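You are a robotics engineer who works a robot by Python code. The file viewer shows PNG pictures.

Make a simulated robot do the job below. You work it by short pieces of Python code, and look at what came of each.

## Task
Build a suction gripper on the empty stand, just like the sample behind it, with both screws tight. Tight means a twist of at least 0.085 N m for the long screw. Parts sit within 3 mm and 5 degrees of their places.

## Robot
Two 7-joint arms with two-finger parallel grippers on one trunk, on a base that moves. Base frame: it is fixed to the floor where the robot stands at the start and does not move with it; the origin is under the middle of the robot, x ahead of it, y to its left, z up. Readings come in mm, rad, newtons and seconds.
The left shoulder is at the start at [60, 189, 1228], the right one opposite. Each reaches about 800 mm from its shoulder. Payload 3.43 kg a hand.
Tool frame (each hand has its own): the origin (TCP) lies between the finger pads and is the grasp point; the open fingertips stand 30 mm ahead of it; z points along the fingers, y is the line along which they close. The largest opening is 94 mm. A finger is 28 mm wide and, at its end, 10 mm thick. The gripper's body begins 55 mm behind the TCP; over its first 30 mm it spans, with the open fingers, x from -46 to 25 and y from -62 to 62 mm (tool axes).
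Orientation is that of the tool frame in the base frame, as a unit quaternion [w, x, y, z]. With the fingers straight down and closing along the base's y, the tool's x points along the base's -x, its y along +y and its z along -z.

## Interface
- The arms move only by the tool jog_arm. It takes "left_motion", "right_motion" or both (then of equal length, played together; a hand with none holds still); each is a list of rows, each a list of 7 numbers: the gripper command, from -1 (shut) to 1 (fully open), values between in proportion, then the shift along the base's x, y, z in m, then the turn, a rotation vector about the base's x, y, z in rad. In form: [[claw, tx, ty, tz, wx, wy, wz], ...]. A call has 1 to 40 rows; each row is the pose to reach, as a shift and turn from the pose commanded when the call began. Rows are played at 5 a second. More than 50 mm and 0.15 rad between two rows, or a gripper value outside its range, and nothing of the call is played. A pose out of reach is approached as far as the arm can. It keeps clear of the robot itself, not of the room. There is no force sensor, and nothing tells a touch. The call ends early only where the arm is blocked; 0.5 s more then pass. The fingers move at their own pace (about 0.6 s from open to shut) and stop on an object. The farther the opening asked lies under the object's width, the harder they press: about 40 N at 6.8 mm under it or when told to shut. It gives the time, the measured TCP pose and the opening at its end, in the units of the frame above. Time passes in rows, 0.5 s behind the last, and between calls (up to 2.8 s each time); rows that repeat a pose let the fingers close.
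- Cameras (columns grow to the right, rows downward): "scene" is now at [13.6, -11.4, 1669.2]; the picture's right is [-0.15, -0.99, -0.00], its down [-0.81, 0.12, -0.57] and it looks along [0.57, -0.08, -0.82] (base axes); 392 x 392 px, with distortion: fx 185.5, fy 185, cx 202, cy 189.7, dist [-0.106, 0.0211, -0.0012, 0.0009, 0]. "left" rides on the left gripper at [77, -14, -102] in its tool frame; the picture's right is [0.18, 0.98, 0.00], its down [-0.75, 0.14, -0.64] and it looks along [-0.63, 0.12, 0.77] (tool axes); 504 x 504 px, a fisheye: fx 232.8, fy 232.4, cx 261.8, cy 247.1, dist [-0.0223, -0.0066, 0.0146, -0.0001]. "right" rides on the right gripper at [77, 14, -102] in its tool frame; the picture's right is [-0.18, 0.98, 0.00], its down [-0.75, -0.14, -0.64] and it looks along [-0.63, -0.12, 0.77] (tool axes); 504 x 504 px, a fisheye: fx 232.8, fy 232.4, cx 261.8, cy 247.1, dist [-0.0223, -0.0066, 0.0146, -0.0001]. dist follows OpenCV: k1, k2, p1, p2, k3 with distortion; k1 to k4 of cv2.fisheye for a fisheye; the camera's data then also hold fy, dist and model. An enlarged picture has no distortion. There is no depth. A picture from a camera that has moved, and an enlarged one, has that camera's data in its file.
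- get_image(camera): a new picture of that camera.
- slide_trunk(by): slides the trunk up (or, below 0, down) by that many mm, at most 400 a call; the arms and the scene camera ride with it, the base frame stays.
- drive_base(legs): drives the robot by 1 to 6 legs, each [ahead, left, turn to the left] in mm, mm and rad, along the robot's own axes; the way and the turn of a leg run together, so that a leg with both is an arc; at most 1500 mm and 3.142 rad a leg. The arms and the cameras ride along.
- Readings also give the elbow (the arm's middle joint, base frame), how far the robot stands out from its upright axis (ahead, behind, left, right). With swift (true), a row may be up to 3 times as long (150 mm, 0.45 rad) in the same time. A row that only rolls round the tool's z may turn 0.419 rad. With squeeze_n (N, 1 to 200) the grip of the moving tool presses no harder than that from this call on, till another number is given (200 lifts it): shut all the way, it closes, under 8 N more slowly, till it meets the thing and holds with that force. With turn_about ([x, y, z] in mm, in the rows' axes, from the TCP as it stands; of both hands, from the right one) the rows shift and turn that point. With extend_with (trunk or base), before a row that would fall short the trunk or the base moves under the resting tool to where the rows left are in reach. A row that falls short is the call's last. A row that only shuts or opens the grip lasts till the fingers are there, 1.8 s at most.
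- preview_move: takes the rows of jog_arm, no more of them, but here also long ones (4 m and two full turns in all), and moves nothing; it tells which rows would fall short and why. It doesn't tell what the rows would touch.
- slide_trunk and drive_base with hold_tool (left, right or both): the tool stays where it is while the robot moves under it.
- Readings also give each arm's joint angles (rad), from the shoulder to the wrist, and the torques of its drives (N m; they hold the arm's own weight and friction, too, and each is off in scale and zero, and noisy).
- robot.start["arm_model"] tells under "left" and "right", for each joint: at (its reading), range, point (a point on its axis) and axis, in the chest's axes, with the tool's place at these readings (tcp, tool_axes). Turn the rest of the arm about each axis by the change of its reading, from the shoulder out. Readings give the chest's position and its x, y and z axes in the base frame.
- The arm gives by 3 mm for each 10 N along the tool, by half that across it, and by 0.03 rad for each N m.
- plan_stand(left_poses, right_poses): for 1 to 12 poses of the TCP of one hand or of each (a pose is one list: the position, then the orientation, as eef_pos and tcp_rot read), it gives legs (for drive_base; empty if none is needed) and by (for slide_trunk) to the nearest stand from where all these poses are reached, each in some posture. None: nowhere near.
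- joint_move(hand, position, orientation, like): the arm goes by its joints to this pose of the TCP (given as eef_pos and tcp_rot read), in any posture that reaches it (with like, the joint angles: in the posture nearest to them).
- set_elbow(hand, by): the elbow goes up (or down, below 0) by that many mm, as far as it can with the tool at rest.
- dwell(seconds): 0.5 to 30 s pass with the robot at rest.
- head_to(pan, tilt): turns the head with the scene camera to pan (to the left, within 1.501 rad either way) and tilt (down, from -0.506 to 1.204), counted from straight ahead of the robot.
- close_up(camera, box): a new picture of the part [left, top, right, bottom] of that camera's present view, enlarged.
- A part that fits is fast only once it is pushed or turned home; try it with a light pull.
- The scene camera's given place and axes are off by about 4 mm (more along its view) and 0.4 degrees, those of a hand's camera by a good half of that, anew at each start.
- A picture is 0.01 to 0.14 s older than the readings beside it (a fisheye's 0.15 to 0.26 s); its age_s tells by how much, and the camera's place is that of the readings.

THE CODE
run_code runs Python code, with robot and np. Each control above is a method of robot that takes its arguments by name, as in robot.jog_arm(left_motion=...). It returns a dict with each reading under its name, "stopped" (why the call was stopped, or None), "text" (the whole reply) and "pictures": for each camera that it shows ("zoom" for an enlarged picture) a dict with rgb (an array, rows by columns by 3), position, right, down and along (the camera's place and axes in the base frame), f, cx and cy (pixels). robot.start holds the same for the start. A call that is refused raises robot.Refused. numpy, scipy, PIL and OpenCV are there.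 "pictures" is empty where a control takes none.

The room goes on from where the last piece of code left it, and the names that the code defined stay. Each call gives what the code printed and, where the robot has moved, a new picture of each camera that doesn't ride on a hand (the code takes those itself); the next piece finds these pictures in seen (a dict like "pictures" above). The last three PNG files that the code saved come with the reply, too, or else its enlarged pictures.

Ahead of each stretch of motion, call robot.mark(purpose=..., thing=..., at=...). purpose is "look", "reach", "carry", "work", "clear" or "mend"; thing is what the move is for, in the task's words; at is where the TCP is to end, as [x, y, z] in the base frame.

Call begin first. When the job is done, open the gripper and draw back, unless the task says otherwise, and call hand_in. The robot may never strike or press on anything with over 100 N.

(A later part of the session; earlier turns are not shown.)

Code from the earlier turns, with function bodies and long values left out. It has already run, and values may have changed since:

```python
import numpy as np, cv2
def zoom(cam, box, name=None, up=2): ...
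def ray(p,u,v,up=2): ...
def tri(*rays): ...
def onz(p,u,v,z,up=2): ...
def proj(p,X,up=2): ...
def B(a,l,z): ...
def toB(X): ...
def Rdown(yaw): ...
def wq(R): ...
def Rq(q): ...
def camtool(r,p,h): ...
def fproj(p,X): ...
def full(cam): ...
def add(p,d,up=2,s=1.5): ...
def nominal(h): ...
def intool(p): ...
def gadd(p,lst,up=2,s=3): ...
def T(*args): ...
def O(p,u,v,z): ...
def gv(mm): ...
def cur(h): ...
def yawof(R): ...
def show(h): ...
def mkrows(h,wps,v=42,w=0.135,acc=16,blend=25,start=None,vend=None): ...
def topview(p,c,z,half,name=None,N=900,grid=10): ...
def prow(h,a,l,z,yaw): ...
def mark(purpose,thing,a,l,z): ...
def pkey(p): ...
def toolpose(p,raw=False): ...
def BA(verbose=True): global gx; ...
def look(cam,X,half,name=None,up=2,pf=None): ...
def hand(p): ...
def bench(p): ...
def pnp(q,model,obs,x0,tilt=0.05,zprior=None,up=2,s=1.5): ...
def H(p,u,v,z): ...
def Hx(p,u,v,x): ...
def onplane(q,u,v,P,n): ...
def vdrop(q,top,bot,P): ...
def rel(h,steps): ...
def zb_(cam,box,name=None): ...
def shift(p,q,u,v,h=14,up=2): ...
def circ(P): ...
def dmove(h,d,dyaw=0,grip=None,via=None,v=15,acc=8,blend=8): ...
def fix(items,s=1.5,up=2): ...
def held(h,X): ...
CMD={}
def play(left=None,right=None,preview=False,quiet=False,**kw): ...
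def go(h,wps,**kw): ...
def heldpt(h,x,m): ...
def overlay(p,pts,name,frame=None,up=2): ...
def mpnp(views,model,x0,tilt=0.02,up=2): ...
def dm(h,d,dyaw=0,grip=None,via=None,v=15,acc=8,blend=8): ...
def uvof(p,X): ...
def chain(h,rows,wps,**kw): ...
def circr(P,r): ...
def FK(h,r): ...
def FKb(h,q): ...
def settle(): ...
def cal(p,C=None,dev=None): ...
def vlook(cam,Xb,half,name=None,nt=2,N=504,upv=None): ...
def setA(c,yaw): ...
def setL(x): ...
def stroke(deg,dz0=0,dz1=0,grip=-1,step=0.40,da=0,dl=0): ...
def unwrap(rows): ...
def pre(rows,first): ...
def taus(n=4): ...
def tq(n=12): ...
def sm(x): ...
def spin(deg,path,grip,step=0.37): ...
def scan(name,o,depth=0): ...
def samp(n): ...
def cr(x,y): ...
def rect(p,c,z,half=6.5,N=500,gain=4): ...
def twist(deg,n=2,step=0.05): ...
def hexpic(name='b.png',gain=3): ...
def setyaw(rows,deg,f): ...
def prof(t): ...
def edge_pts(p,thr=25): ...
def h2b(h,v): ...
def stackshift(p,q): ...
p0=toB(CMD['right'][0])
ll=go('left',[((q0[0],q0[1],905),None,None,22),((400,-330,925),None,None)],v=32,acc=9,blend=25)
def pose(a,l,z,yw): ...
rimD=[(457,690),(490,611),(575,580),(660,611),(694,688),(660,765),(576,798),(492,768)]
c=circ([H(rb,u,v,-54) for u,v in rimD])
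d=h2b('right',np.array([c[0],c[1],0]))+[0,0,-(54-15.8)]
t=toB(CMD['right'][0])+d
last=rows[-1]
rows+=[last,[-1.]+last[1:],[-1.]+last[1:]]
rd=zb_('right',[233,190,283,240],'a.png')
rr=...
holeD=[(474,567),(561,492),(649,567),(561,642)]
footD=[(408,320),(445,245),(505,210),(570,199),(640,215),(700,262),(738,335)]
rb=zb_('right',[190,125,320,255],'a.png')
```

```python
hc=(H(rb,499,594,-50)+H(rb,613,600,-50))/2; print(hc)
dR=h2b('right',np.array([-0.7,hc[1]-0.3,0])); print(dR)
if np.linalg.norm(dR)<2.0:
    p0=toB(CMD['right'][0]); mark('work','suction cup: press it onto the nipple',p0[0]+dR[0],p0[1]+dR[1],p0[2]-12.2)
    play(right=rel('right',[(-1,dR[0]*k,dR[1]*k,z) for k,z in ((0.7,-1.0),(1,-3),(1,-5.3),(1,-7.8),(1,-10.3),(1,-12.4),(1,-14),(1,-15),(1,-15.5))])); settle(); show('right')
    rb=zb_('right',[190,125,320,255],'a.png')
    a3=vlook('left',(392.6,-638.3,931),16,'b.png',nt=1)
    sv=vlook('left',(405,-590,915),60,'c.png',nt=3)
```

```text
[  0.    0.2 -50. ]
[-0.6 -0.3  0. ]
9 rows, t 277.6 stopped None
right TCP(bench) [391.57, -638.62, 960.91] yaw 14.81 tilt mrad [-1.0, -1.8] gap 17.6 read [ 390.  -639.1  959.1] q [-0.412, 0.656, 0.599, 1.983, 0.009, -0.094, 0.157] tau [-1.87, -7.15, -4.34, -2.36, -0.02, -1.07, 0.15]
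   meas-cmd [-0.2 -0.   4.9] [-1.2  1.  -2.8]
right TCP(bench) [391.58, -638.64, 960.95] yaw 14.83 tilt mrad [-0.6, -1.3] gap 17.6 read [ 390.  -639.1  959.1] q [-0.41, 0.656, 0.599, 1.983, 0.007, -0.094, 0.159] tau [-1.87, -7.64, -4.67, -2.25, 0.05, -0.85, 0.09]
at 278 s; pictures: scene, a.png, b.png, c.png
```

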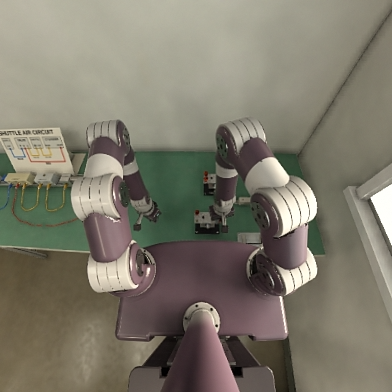

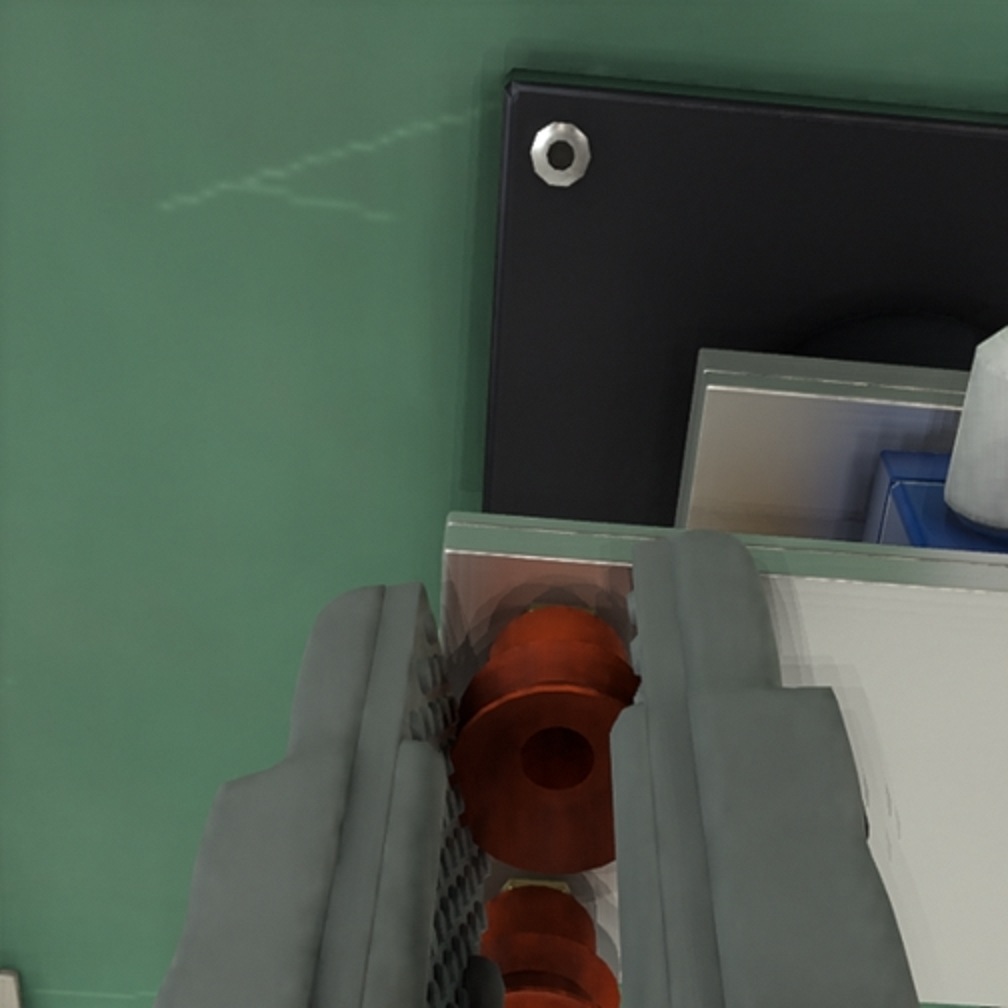

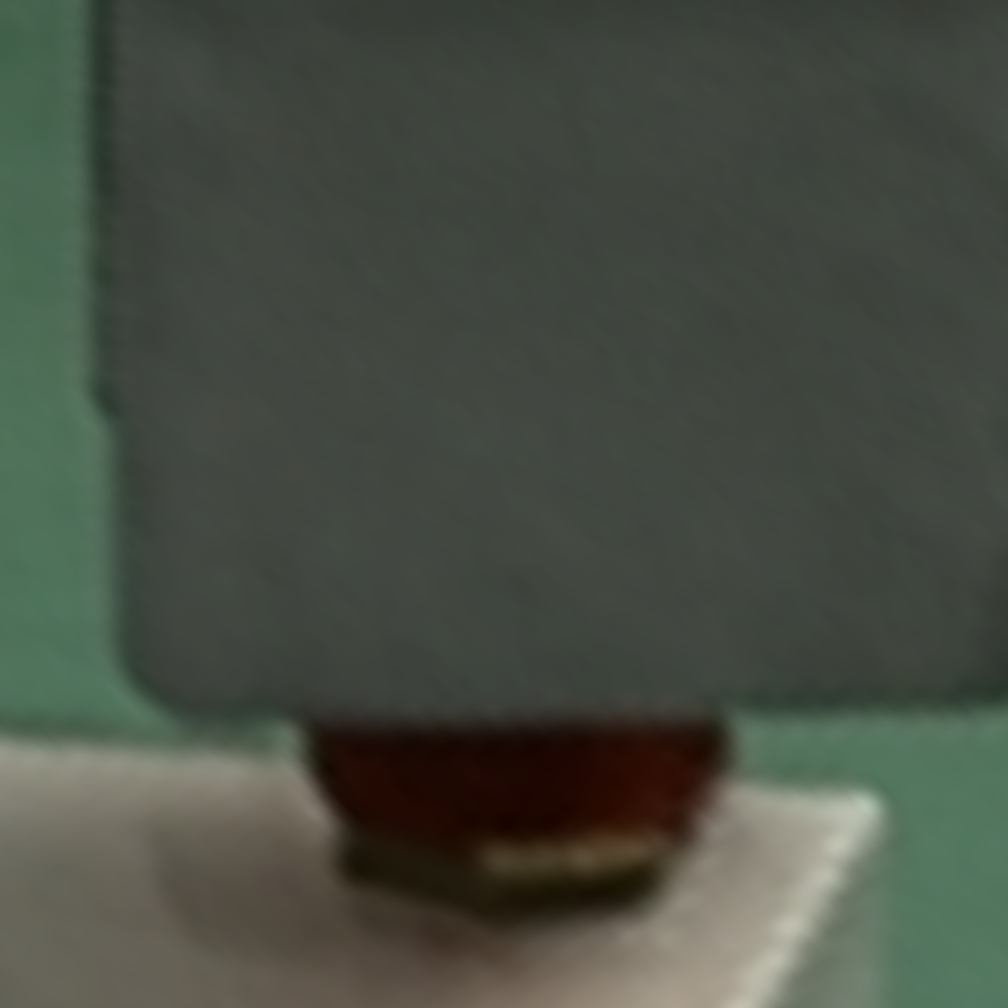

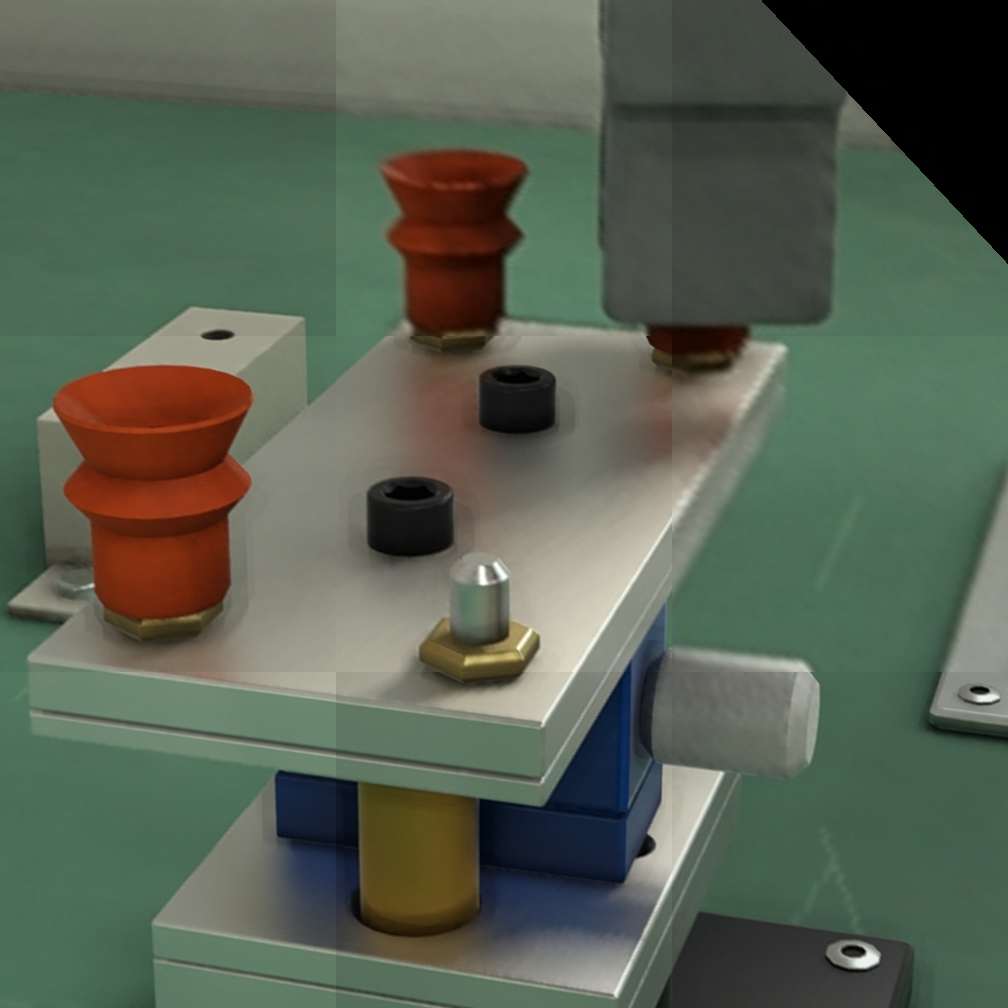

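```python
mark('work','suction cup: light pull to check it',391.6,-638.6,961.5)
rb0=rb
play(right=rel('right',[(-1,0,0,z) for z in (1.8,3.7,5.0,5.6)])); settle(); show('right')
rb=zb_('right',[190,125,320,255],'a.png')
a3=vlook('left',(392.6,-638.3,931),16,'b.png',nt=1)
print('plate against the hand:',shift(rb0,rb,455,550),'stand:',shift(rb0,rb,560,154))
```

```text
4 rows, t 279.0 stopped None
right TCP(bench) [391.44, -638.08, 960.32] yaw 14.81 tilt mrad [-3.2, -5.6] gap 17.6 read [ 391.6 -638.3  960.4] q [-0.417, 0.651, 0.599, 1.988, 0.049, -0.094, 0.124] tau [-1.73, -11.62, -6.32, -0.17, -0.14, -0.13, 0.15]
   meas-cmd [-0.2  0.5 -2.5] [-4.7  3.  -2.2]
right TCP(bench) [391.31, -637.8, 960.52] yaw 14.78 tilt mrad [-3.0, -6.4] gap 17.6 read [ 391.4 -638.1  960.7] q [-0.419, 0.651, 0.599, 1.988, 0.056, -0.094, 0.119] tau [-0.9, -11.07, -5.82, -0.37, -0.05, -0.15, 0.12]
plate against the hand: [-0.5, -0.08, 0.98] stand: [-0.76, -1.87, 0.97]
at 280 s; pictures: scene, a.png, b.png
```

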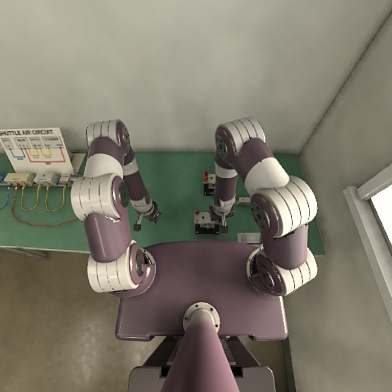

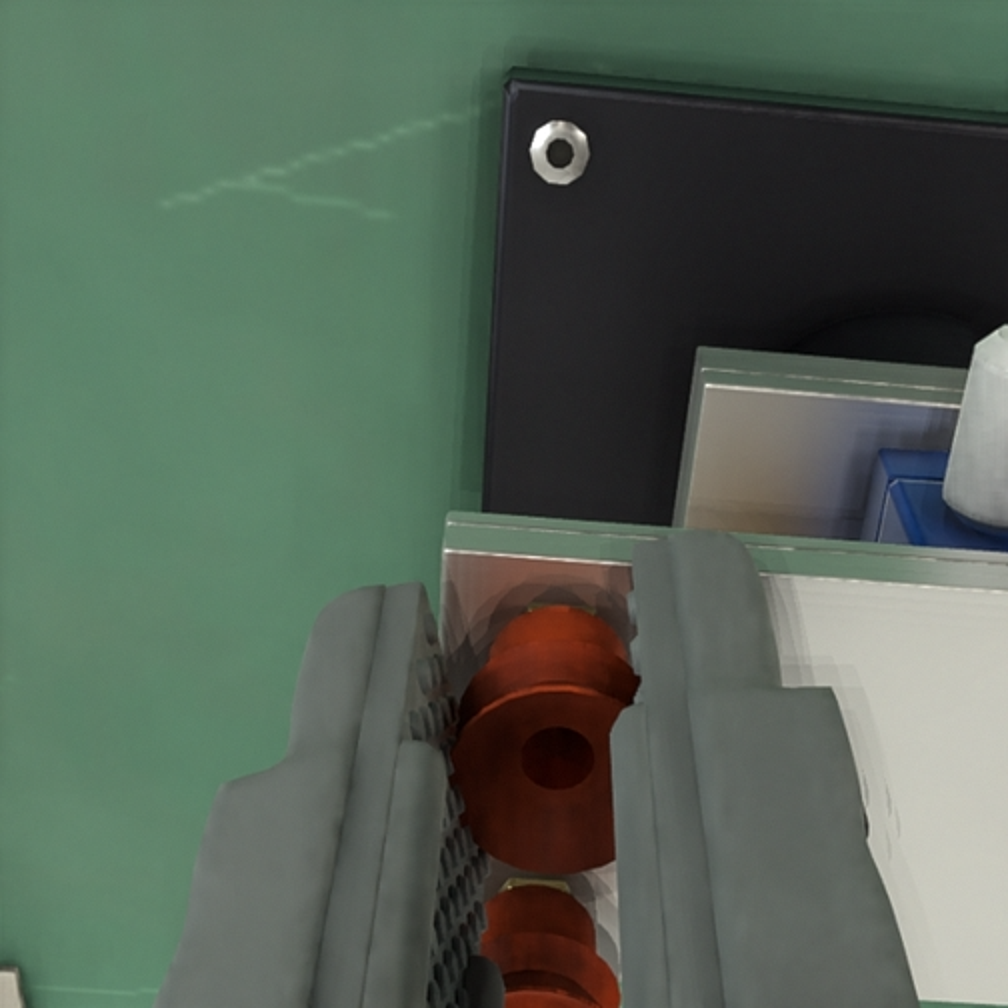

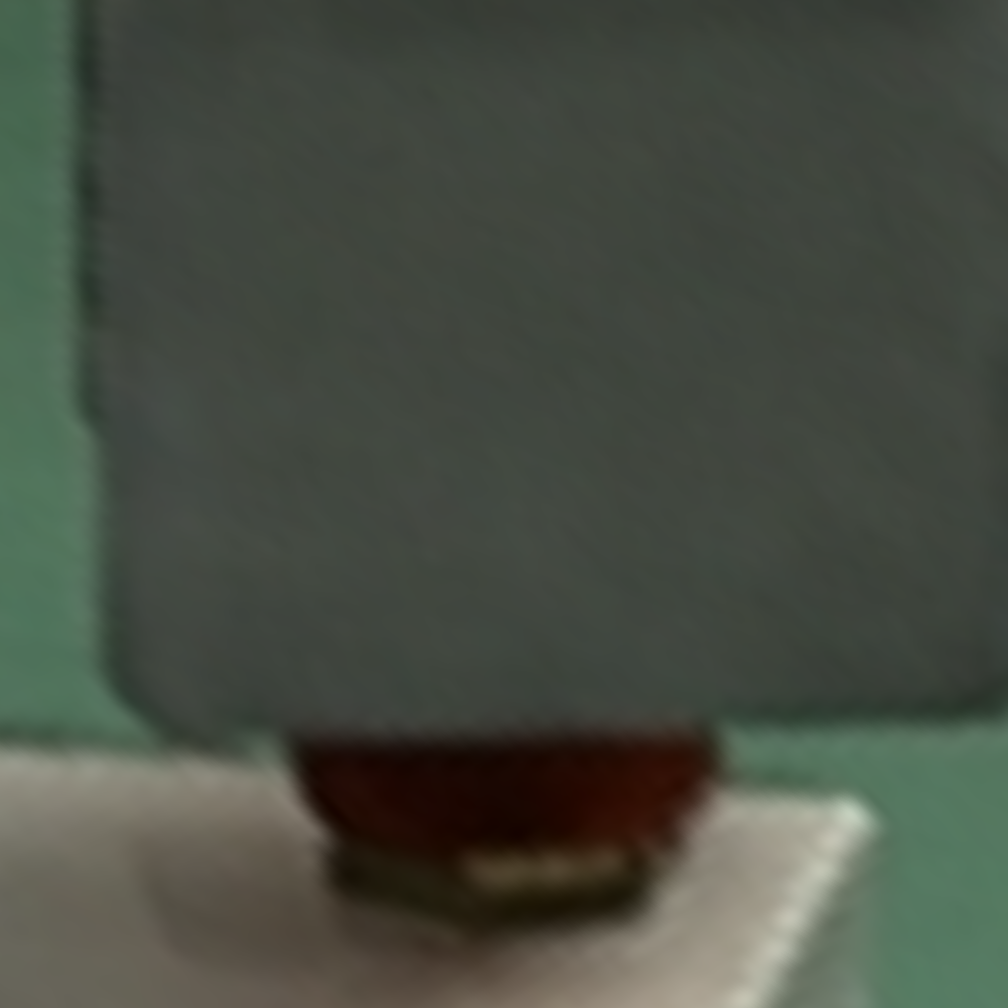

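```python
sv0=vlook('left',(405,-590,915),60,nt=3)
play(right=rel('right',[(-1,0,0,z) for z in (0.9,1.8)])); settle(); show('right')
rb=zb_('right',[190,125,320,255],'a.png')
a3=vlook('left',(392.6,-638.3,931),16,'b.png',nt=1)
sv=vlook('left',(405,-590,915),60,'c.png',nt=3)
print('plate against the hand:',shift(rb0,rb,455,550),'stand:',shift(rb0,rb,560,154))
print({k:shift(sv0,sv,*uv) for k,uv in {'finger':(620,310),'hexNR':(700,355),'cupFR':(452,200),'headR':(517,400),'nNL':(480,600),'rivet':(852,950),'holder':(217,335)}.items()})
```

```text
2 rows, t 280.1 stopped None
right TCP(bench) [392.9, -637.61, 962.08] yaw 14.81 tilt mrad [-1.0, -6.4] gap 17.6 read [ 391.8 -637.9  960.7] q [-0.421, 0.648, 0.597, 1.991, 0.061, -0.091, 0.117] tau [-1.45, -11.25, -5.8, 0.11, -0.05, -0.05, 0.07]
   meas-cmd [ 1.3  0.9 -1.9] [-4.4  0.  -1.6]
right TCP(bench) [392.72, -637.64, 962.05] yaw 14.77 tilt mrad [-1.5, -5.7] gap 17.6 read [ 391.6 -637.9  960.7] q [-0.421, 0.648, 0.597, 1.991, 0.051, -0.091, 0.127] tau [-0.82, -11.08, -5.73, -0.24, -0.05, 0.05, 0.12]
plate against the hand: [-2.2, -1.95, 0.92] stand: [-5.72, -3.09, 0.98]
{'finger': [1.59, -6.42, 0.96], 'hexNR': [1.75, -7.26, 0.98], 'cupFR': [-17.68, -6.16, 0.88], 'headR': [-0.92, -5.44, 0.97], 'nNL': [-7.48, -2.88, 0.98], 'rivet': [-0.38, 0.94, 0.96], 'holder': [-0.3, 1.32, 0.94]}
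at 281 s; pictures: scene, a.png, b.png, c.png
```

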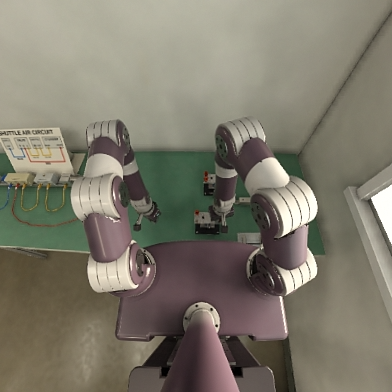

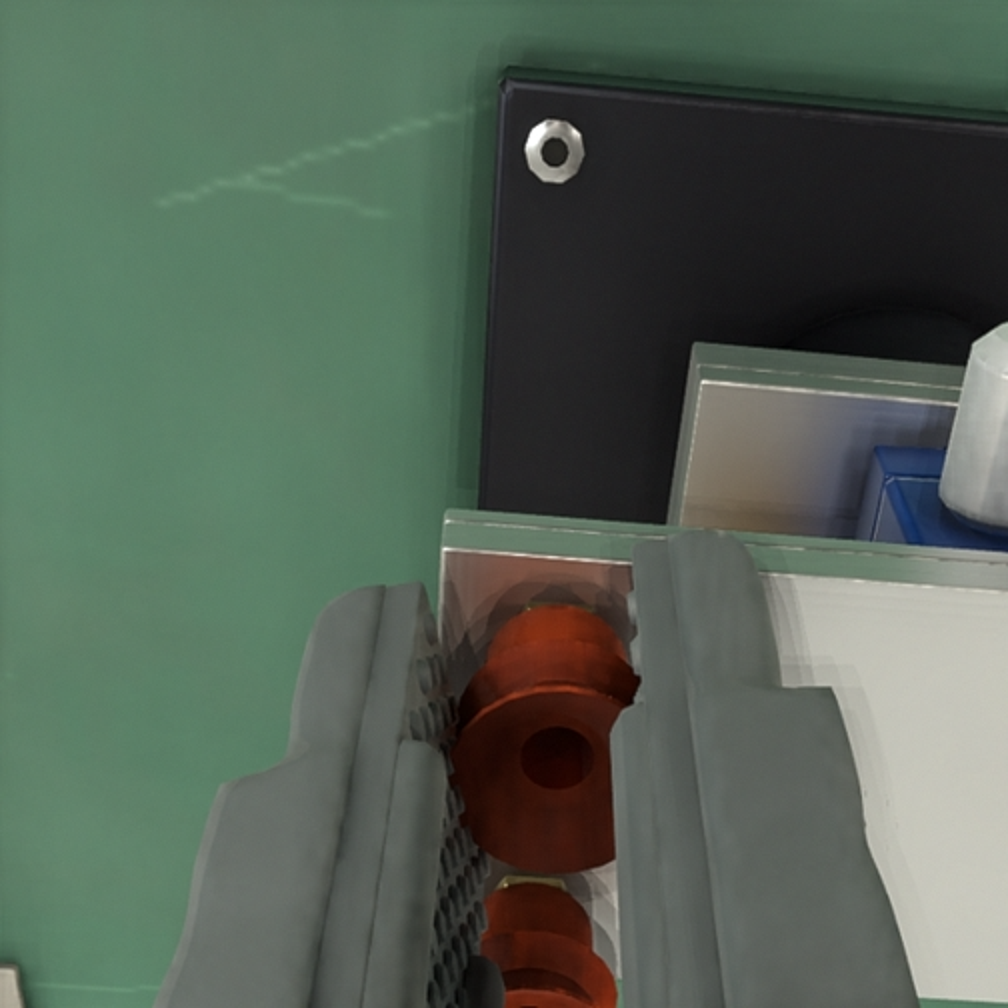

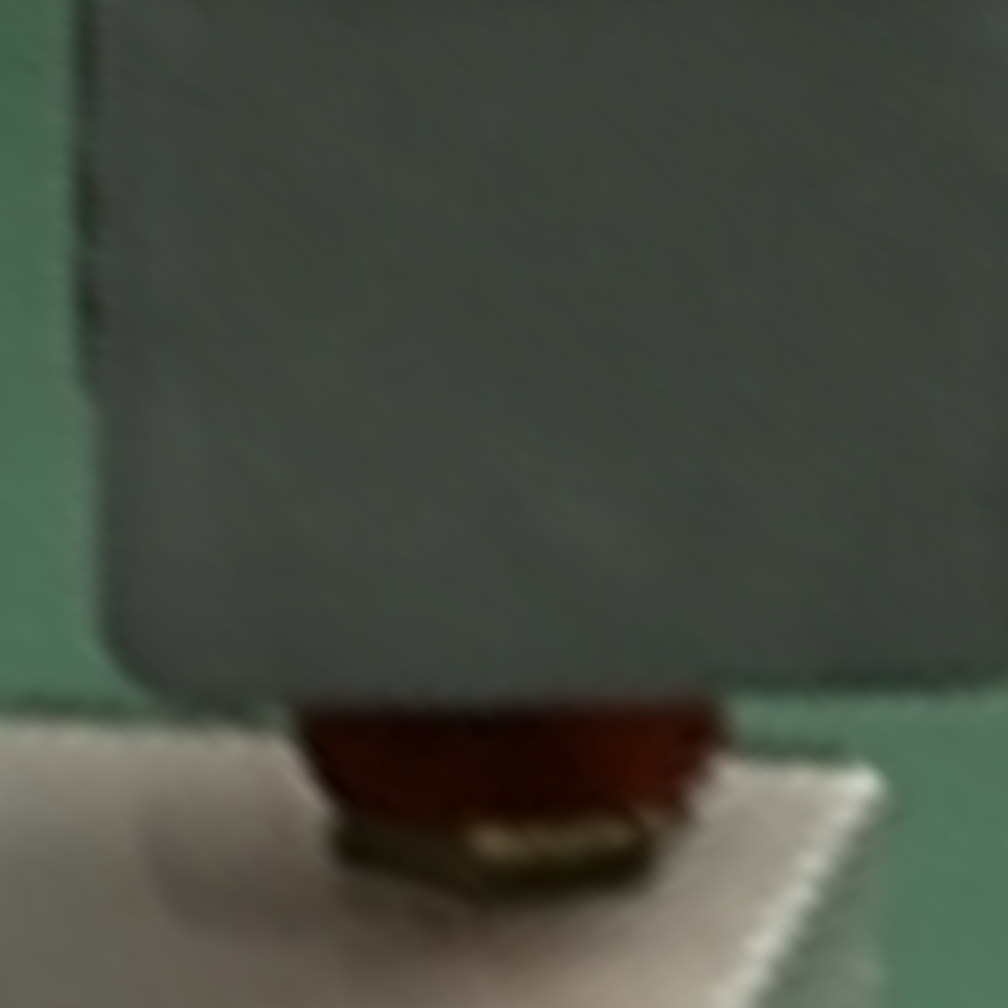

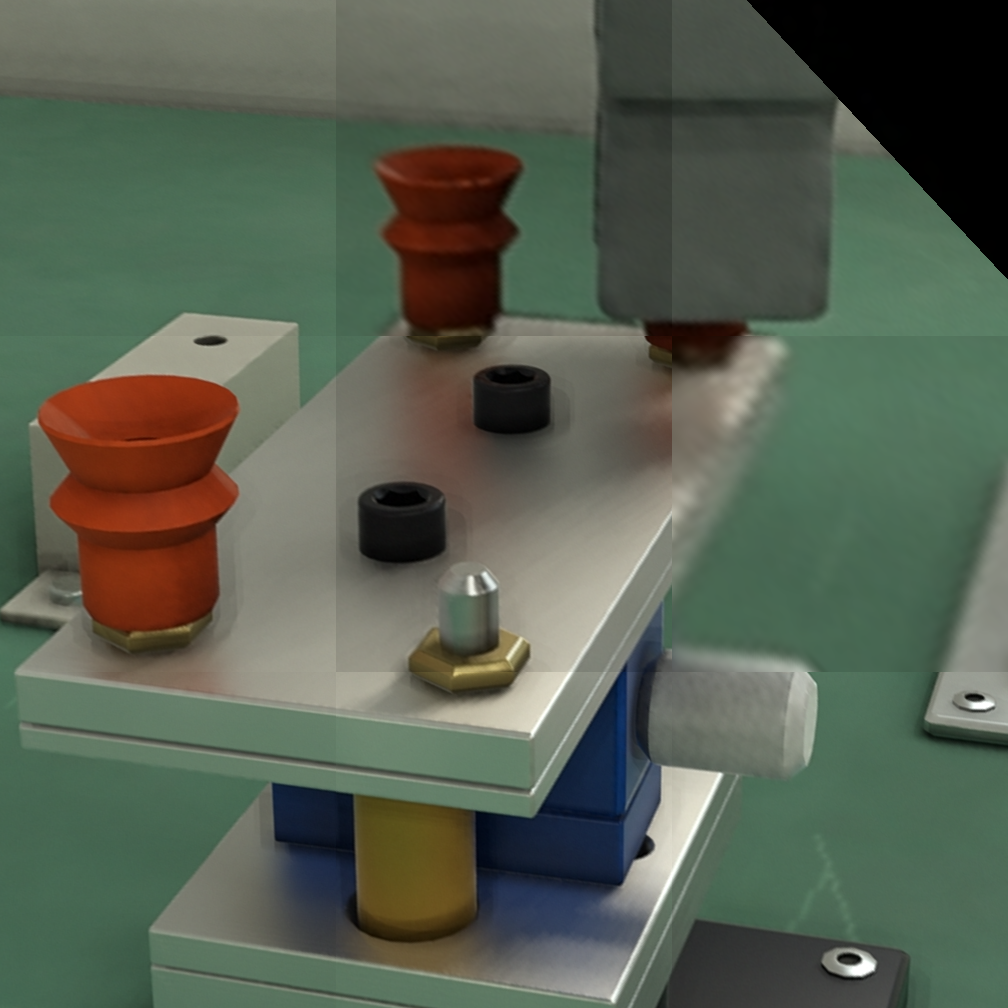

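```python
mark('clear','suction cup: let go of it',391.8,-638,990)
play(right=rel('right',[(-1,0,0,-1.6),(-1,0,0,-3.0),(-1,0,0,-3.7),(gv(27),0,0,-3.7)]),quiet=True)
p0=toB(CMD['right'][0]); q0=toB(CMD['left'][0])
rr=go('right',[((p0[0],p0[1],988),None,None,12),((398,-720,988),22,gv(40)),((400,-790,945),25,gv(45))],v=32,acc=10,blend=20)
ll=go('left',[((396,-430,980),-20,None),((391.5,-533,979),-15,None),((391.4,-538,970),-15,None,8)],v=30,acc=9,blend=18)
ll=[[-1.,0,0,0,0,0,0]]*3+ll; print(len(ll),len(rr))
r=play(left=ll,right=rr,preview=True)
if 'every row is in reach' in r['text']:
    mark('carry','suction cup: over the near left nipple',391.4,-538,970)
    play(left=ll,right=rr); settle(); show('left'); show('right')
    lb=zb_('left',[200,125,330,255],'a.png')
    a3=vlook('right',(392.6,-538.3,931),16,'b.png',nt=1)
    sv=vlook('right',(405,-585,915),60,'c.png',nt=3)
```

```text
15 11
15 rows; every row is in reach
15 rows, t 285.9 stopped None
left TCP(bench) [392.98, -539.29, 970.32] yaw -14.80 tilt mrad [-4.6, 4.0] gap 17.8 read [ 391.4 -539.7  969.7] q [-0.606, 0.778, 0.363, 2.018, 0.098, -0.014, 0.23] tau [0.16, -11.83, -6.26, 0.3, -0.03, -0.02, 0.01]
right TCP(bench) [400.65, -790.45, 943.78] yaw 25.27 tilt mrad [-4.1, 4.4] gap 44.6 read [ 399.5 -790.8  943.7] q [0.178, 0.686, 0.667, 1.951, -0.024, -0.159, -0.579] tau [-0.87, -10.34, -5.04, -0.03, -0.03, -0.11, 0.14]
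   meas-cmd [ 1.6 -1.3  0.3] [4.  4.6 3.6]
   meas-cmd [ 0.6 -0.4 -1.2] [4.4 4.1 4.7]
left TCP(bench) [392.7, -539.16, 970.52] yaw -14.80 tilt mrad [-4.6, 4.1] gap 17.8 read [ 391.2 -539.4  969.9] q [-0.604, 0.777, 0.365, 2.018, 0.096, -0.014, 0.232] tau [-0.06, -11.96, -6.42, -0.18, -0.05, 0.03, 0.0]
right TCP(bench) [400.57, -790.61, 943.78] yaw 25.27 tilt mrad [-4.1, 4.7] gap 44.6 read [ 399.6 -791.   943.7] q [0.178, 0.686, 0.667, 1.951, -0.026, -0.159, -0.578] tau [-1.03, -10.14, -5.02, 0.1, 0.07, -0.07, 0.13]
at 286 s; pictures: scene, a.png, b.png, c.png
```

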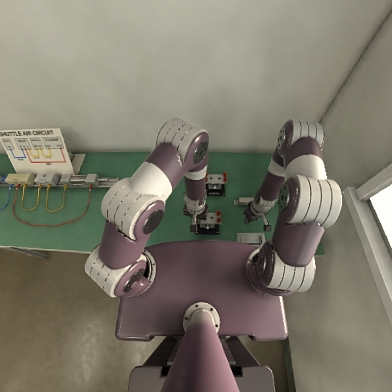

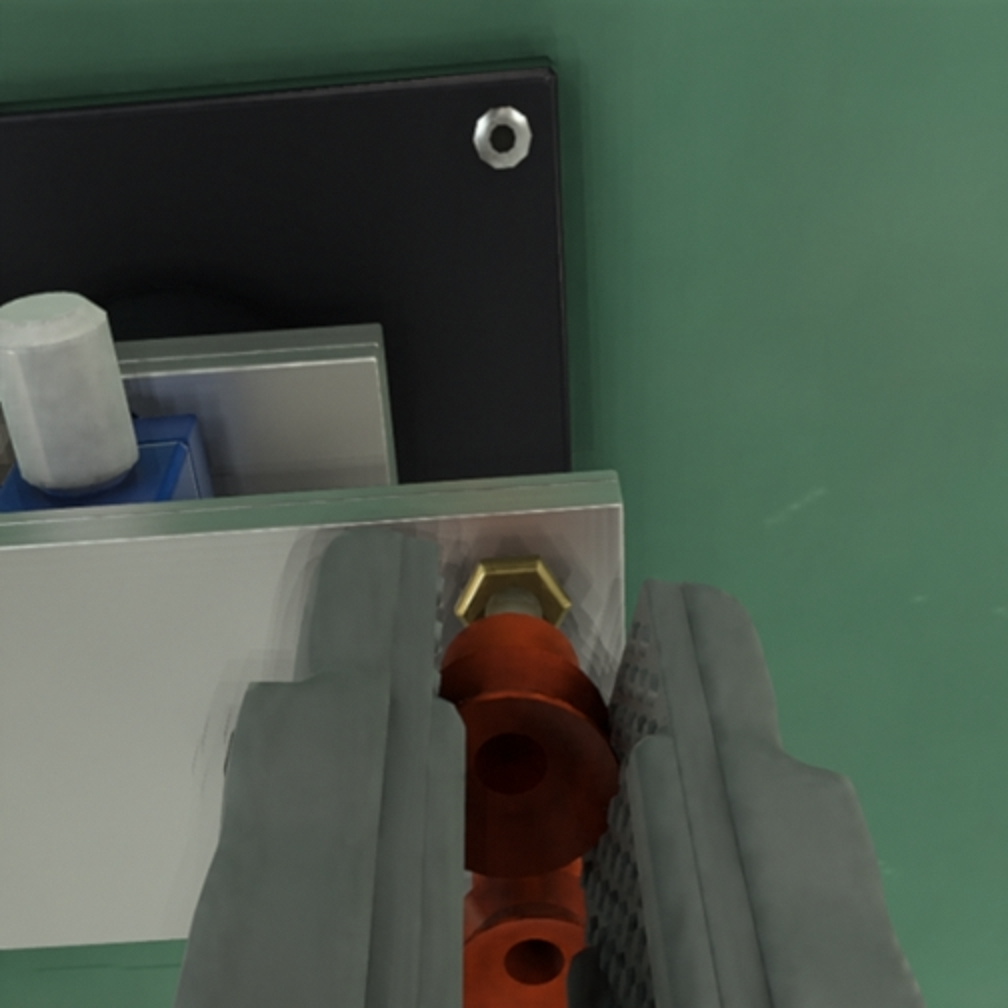

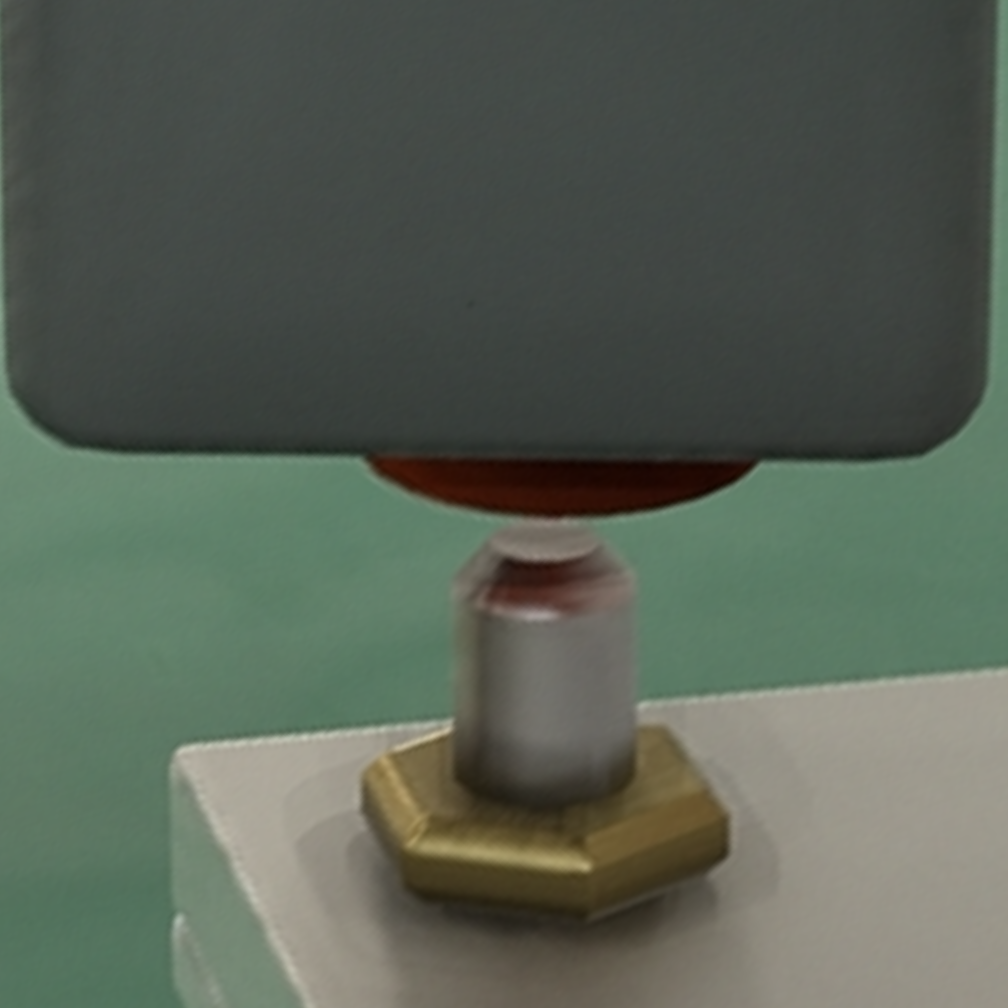

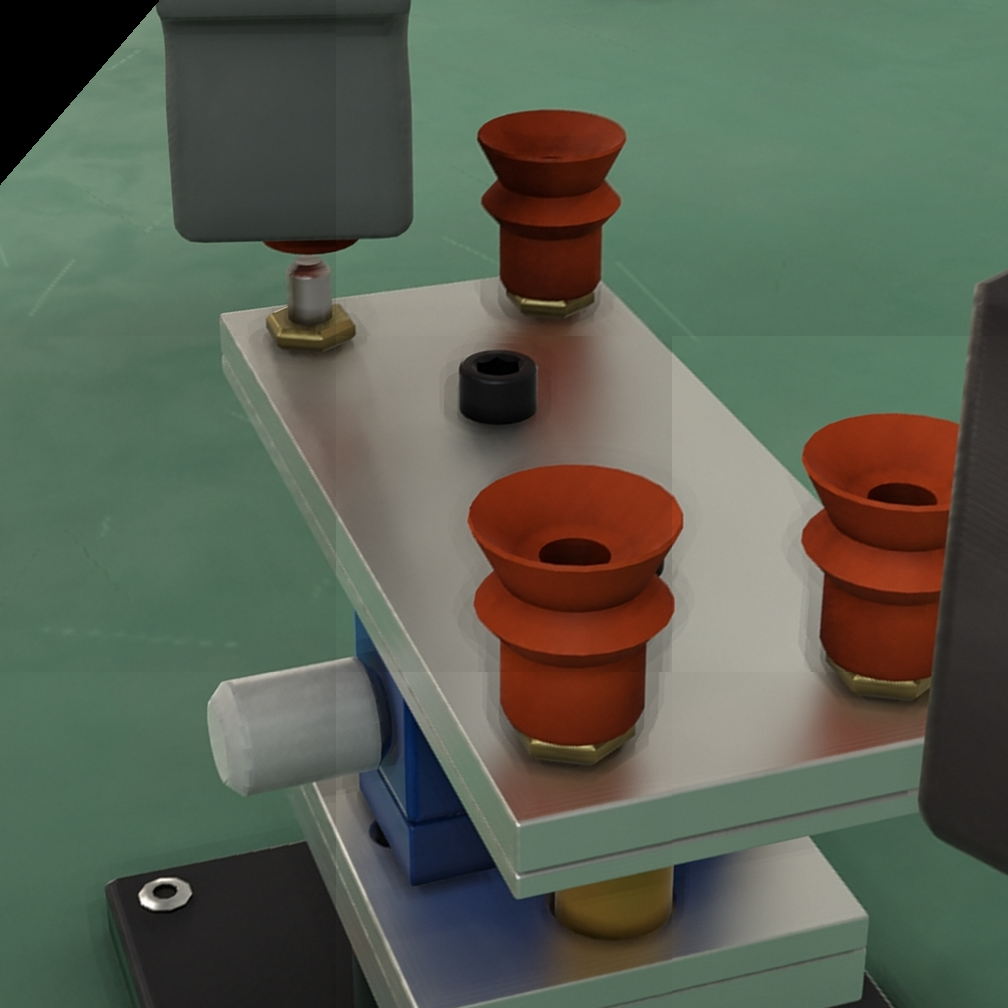

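```python
hc=(H(lb,455,610,-48.2)+H(lb,571,606,-48.2))/2; print(hc)
dL=h2b('left',np.array([-0.5,hc[1]+0.05,0])); print(dL)
if np.linalg.norm(dL)<2.0:
    p0=toB(CMD['left'][0]); mark('work','suction cup: press it onto the nipple',p0[0]+dL[0],p0[1]+dL[1],p0[2]-11.2)
    play(left=rel('left',[(-1,dL[0]*k,dL[1]*k,z) for k,z in ((0.7,-0.9),(1,-2.7),(1,-4.9),(1,-7.2),(1,-9.6),(1,-11.6),(1,-13.2),(1,-14.1),(1,-14.6))])); settle(); show('left')
    lb=zb_('left',[200,125,330,255],'a.png')
    a3=vlook('right',(392.6,-538.3,931),16,'b.png',nt=1)
    sv=vlook('right',(405,-585,915),60,'c.png',nt=3)
```

```text
[  0.6   0.4 -48.2]
[-0.4  0.6  0. ]
9 rows, t 288.3 stopped None
left TCP(bench) [392.23, -537.41, 958.2] yaw -14.85 tilt mrad [-3.6, 3.3] gap 17.8 read [ 391.3 -538.2  958.5] q [-0.602, 0.752, 0.443, 1.96, 0.068, -0.01, 0.257] tau [0.6, -9.16, -5.6, -1.02, 0.05, -0.54, -0.04]
   meas-cmd [0.8 0.4 2.7] [2.3 2.5 1.8]
left TCP(bench) [392.25, -537.43, 958.22] yaw -14.86 tilt mrad [-3.3, 3.2] gap 17.8 read [ 391.3 -538.2  958.5] q [-0.602, 0.75, 0.445, 1.96, 0.066, -0.01, 0.258] tau [0.31, -9.39, -5.48, -0.98, 0.08, -0.47, -0.05]
at 289 s; pictures: scene, a.png, b.png, c.png
```

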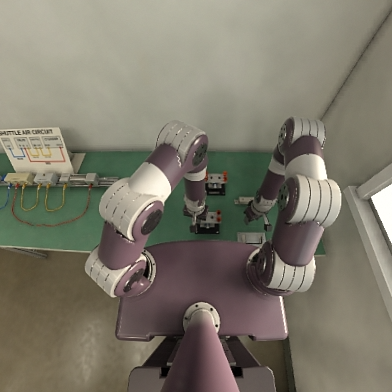

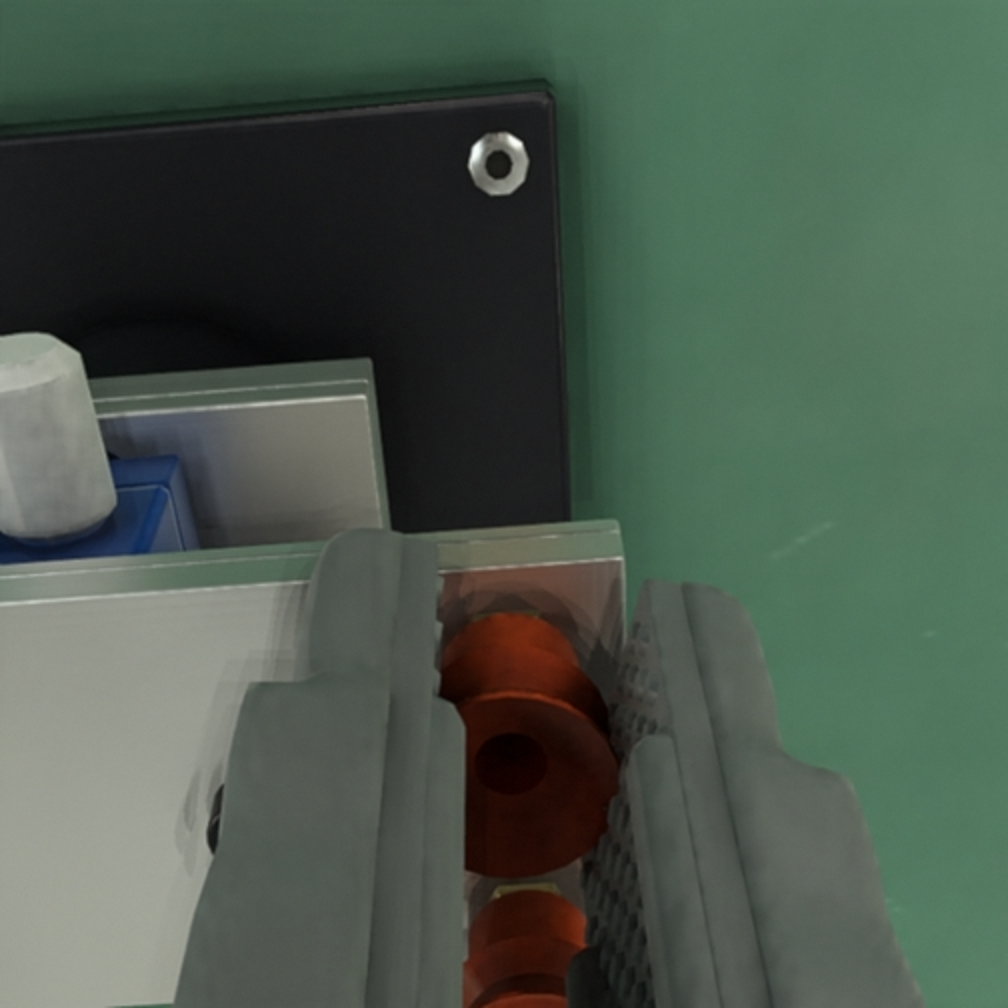

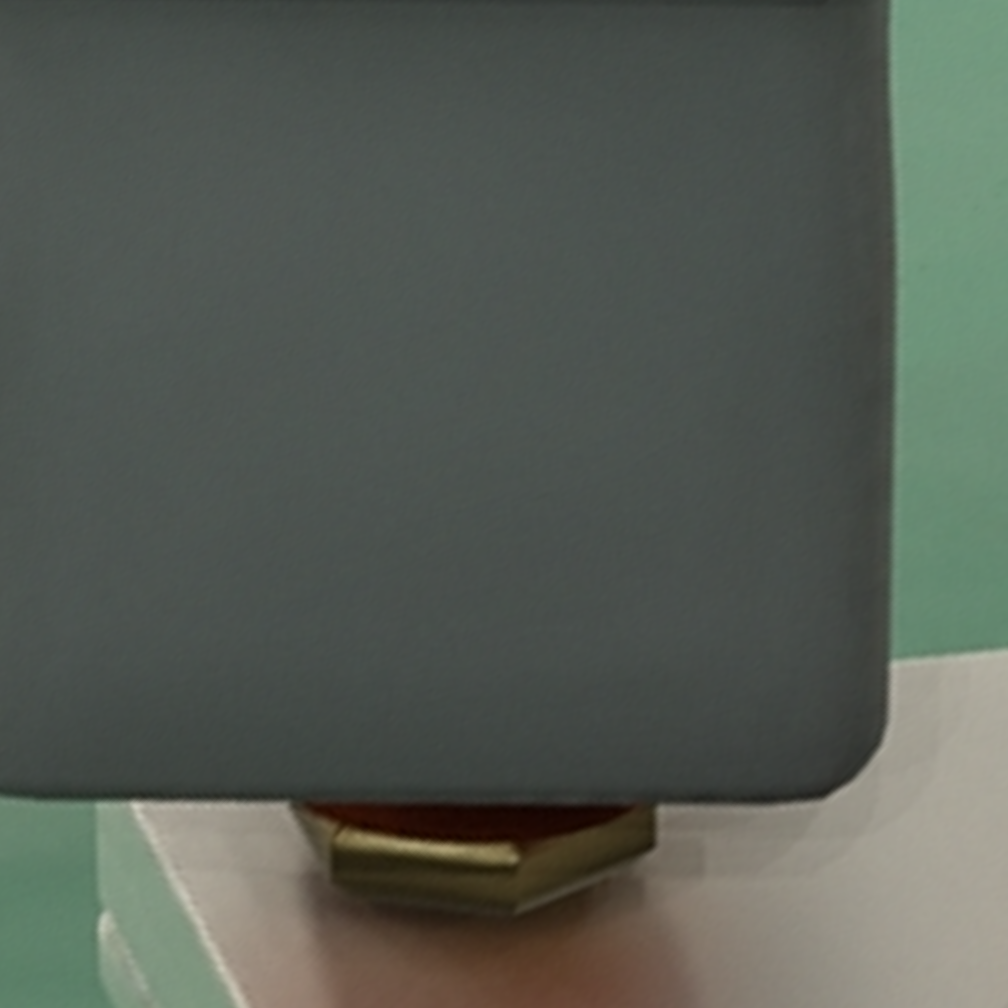

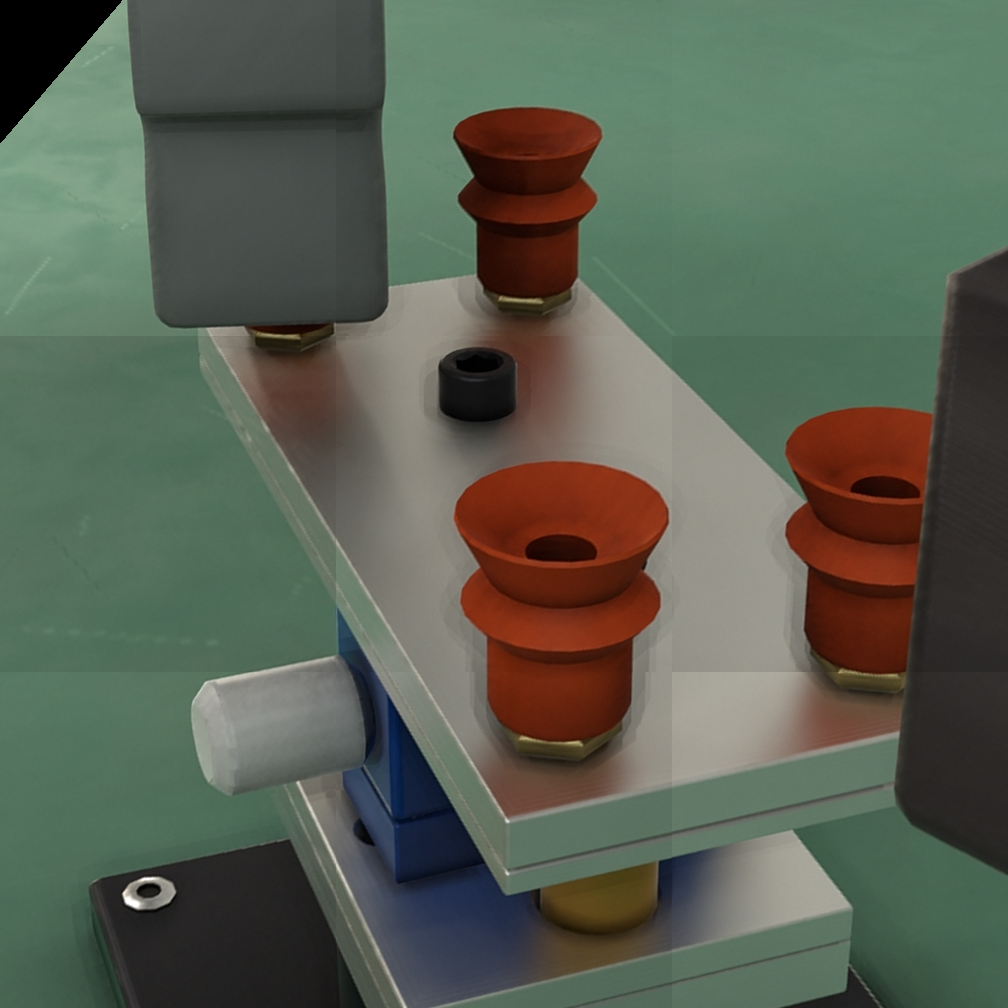

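```python
mark('work','suction cup: light pull to check it',392.2,-537.6,960)
lb0=lb; sv0=sv
play(left=rel('left',[(-1,0,0,z) for z in (1.8,3.8,5.5,6.4)])); settle(); show('left')
lb=zb_('left',[200,125,330,255])
a3=vlook('right',(392.6,-538.3,931),16,'b.png',nt=1)
sv=vlook('right',(405,-585,915),60,'c.png',nt=3)
print('plate against the hand:',shift(lb0,lb,612,562),'stand:',shift(lb0,lb,498,163))
print({k:shift(sv0,sv,*uv) for k,uv in {'finger':(175,310),'hexNL':(290,340),'headL':(478,385),'cupNR':(560,550),'rivet':(148,892)}.items()})
```

```text
4 rows, t 290.1 stopped None
left TCP(bench) [392.69, -537.06, 960.42] yaw -14.75 tilt mrad [-5.8, 5.2] gap 17.8 read [ 392.8 -538.3  960.6] q [-0.602, 0.747, 0.44, 1.967, 0.077, -0.009, 0.25] tau [0.61, -12.27, -6.19, 0.75, -0.05, 0.39, -0.06]
   meas-cmd [ 1.1  0.6 -2.1] [3.6 4.  3. ]
left TCP(bench) [392.66, -537.07, 960.5] yaw -14.78 tilt mrad [-6.0, 5.4] gap 17.8 read [ 392.6 -538.4  960.6] q [-0.602, 0.747, 0.44, 1.965, 0.077, -0.009, 0.25] tau [0.79, -12.34, -6.55, 0.98, 0.04, 0.36, -0.07]
plate against the hand: [0.43, -1.99, 0.97] stand: [5.04, -14.18, 0.97]
{'finger': None, 'hexNL': None, 'headL': None, 'cupNR': None, 'rivet': [18.33, -4.73, 0.96]}
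at 291 s; pictures: scene, b.png, c.png
```

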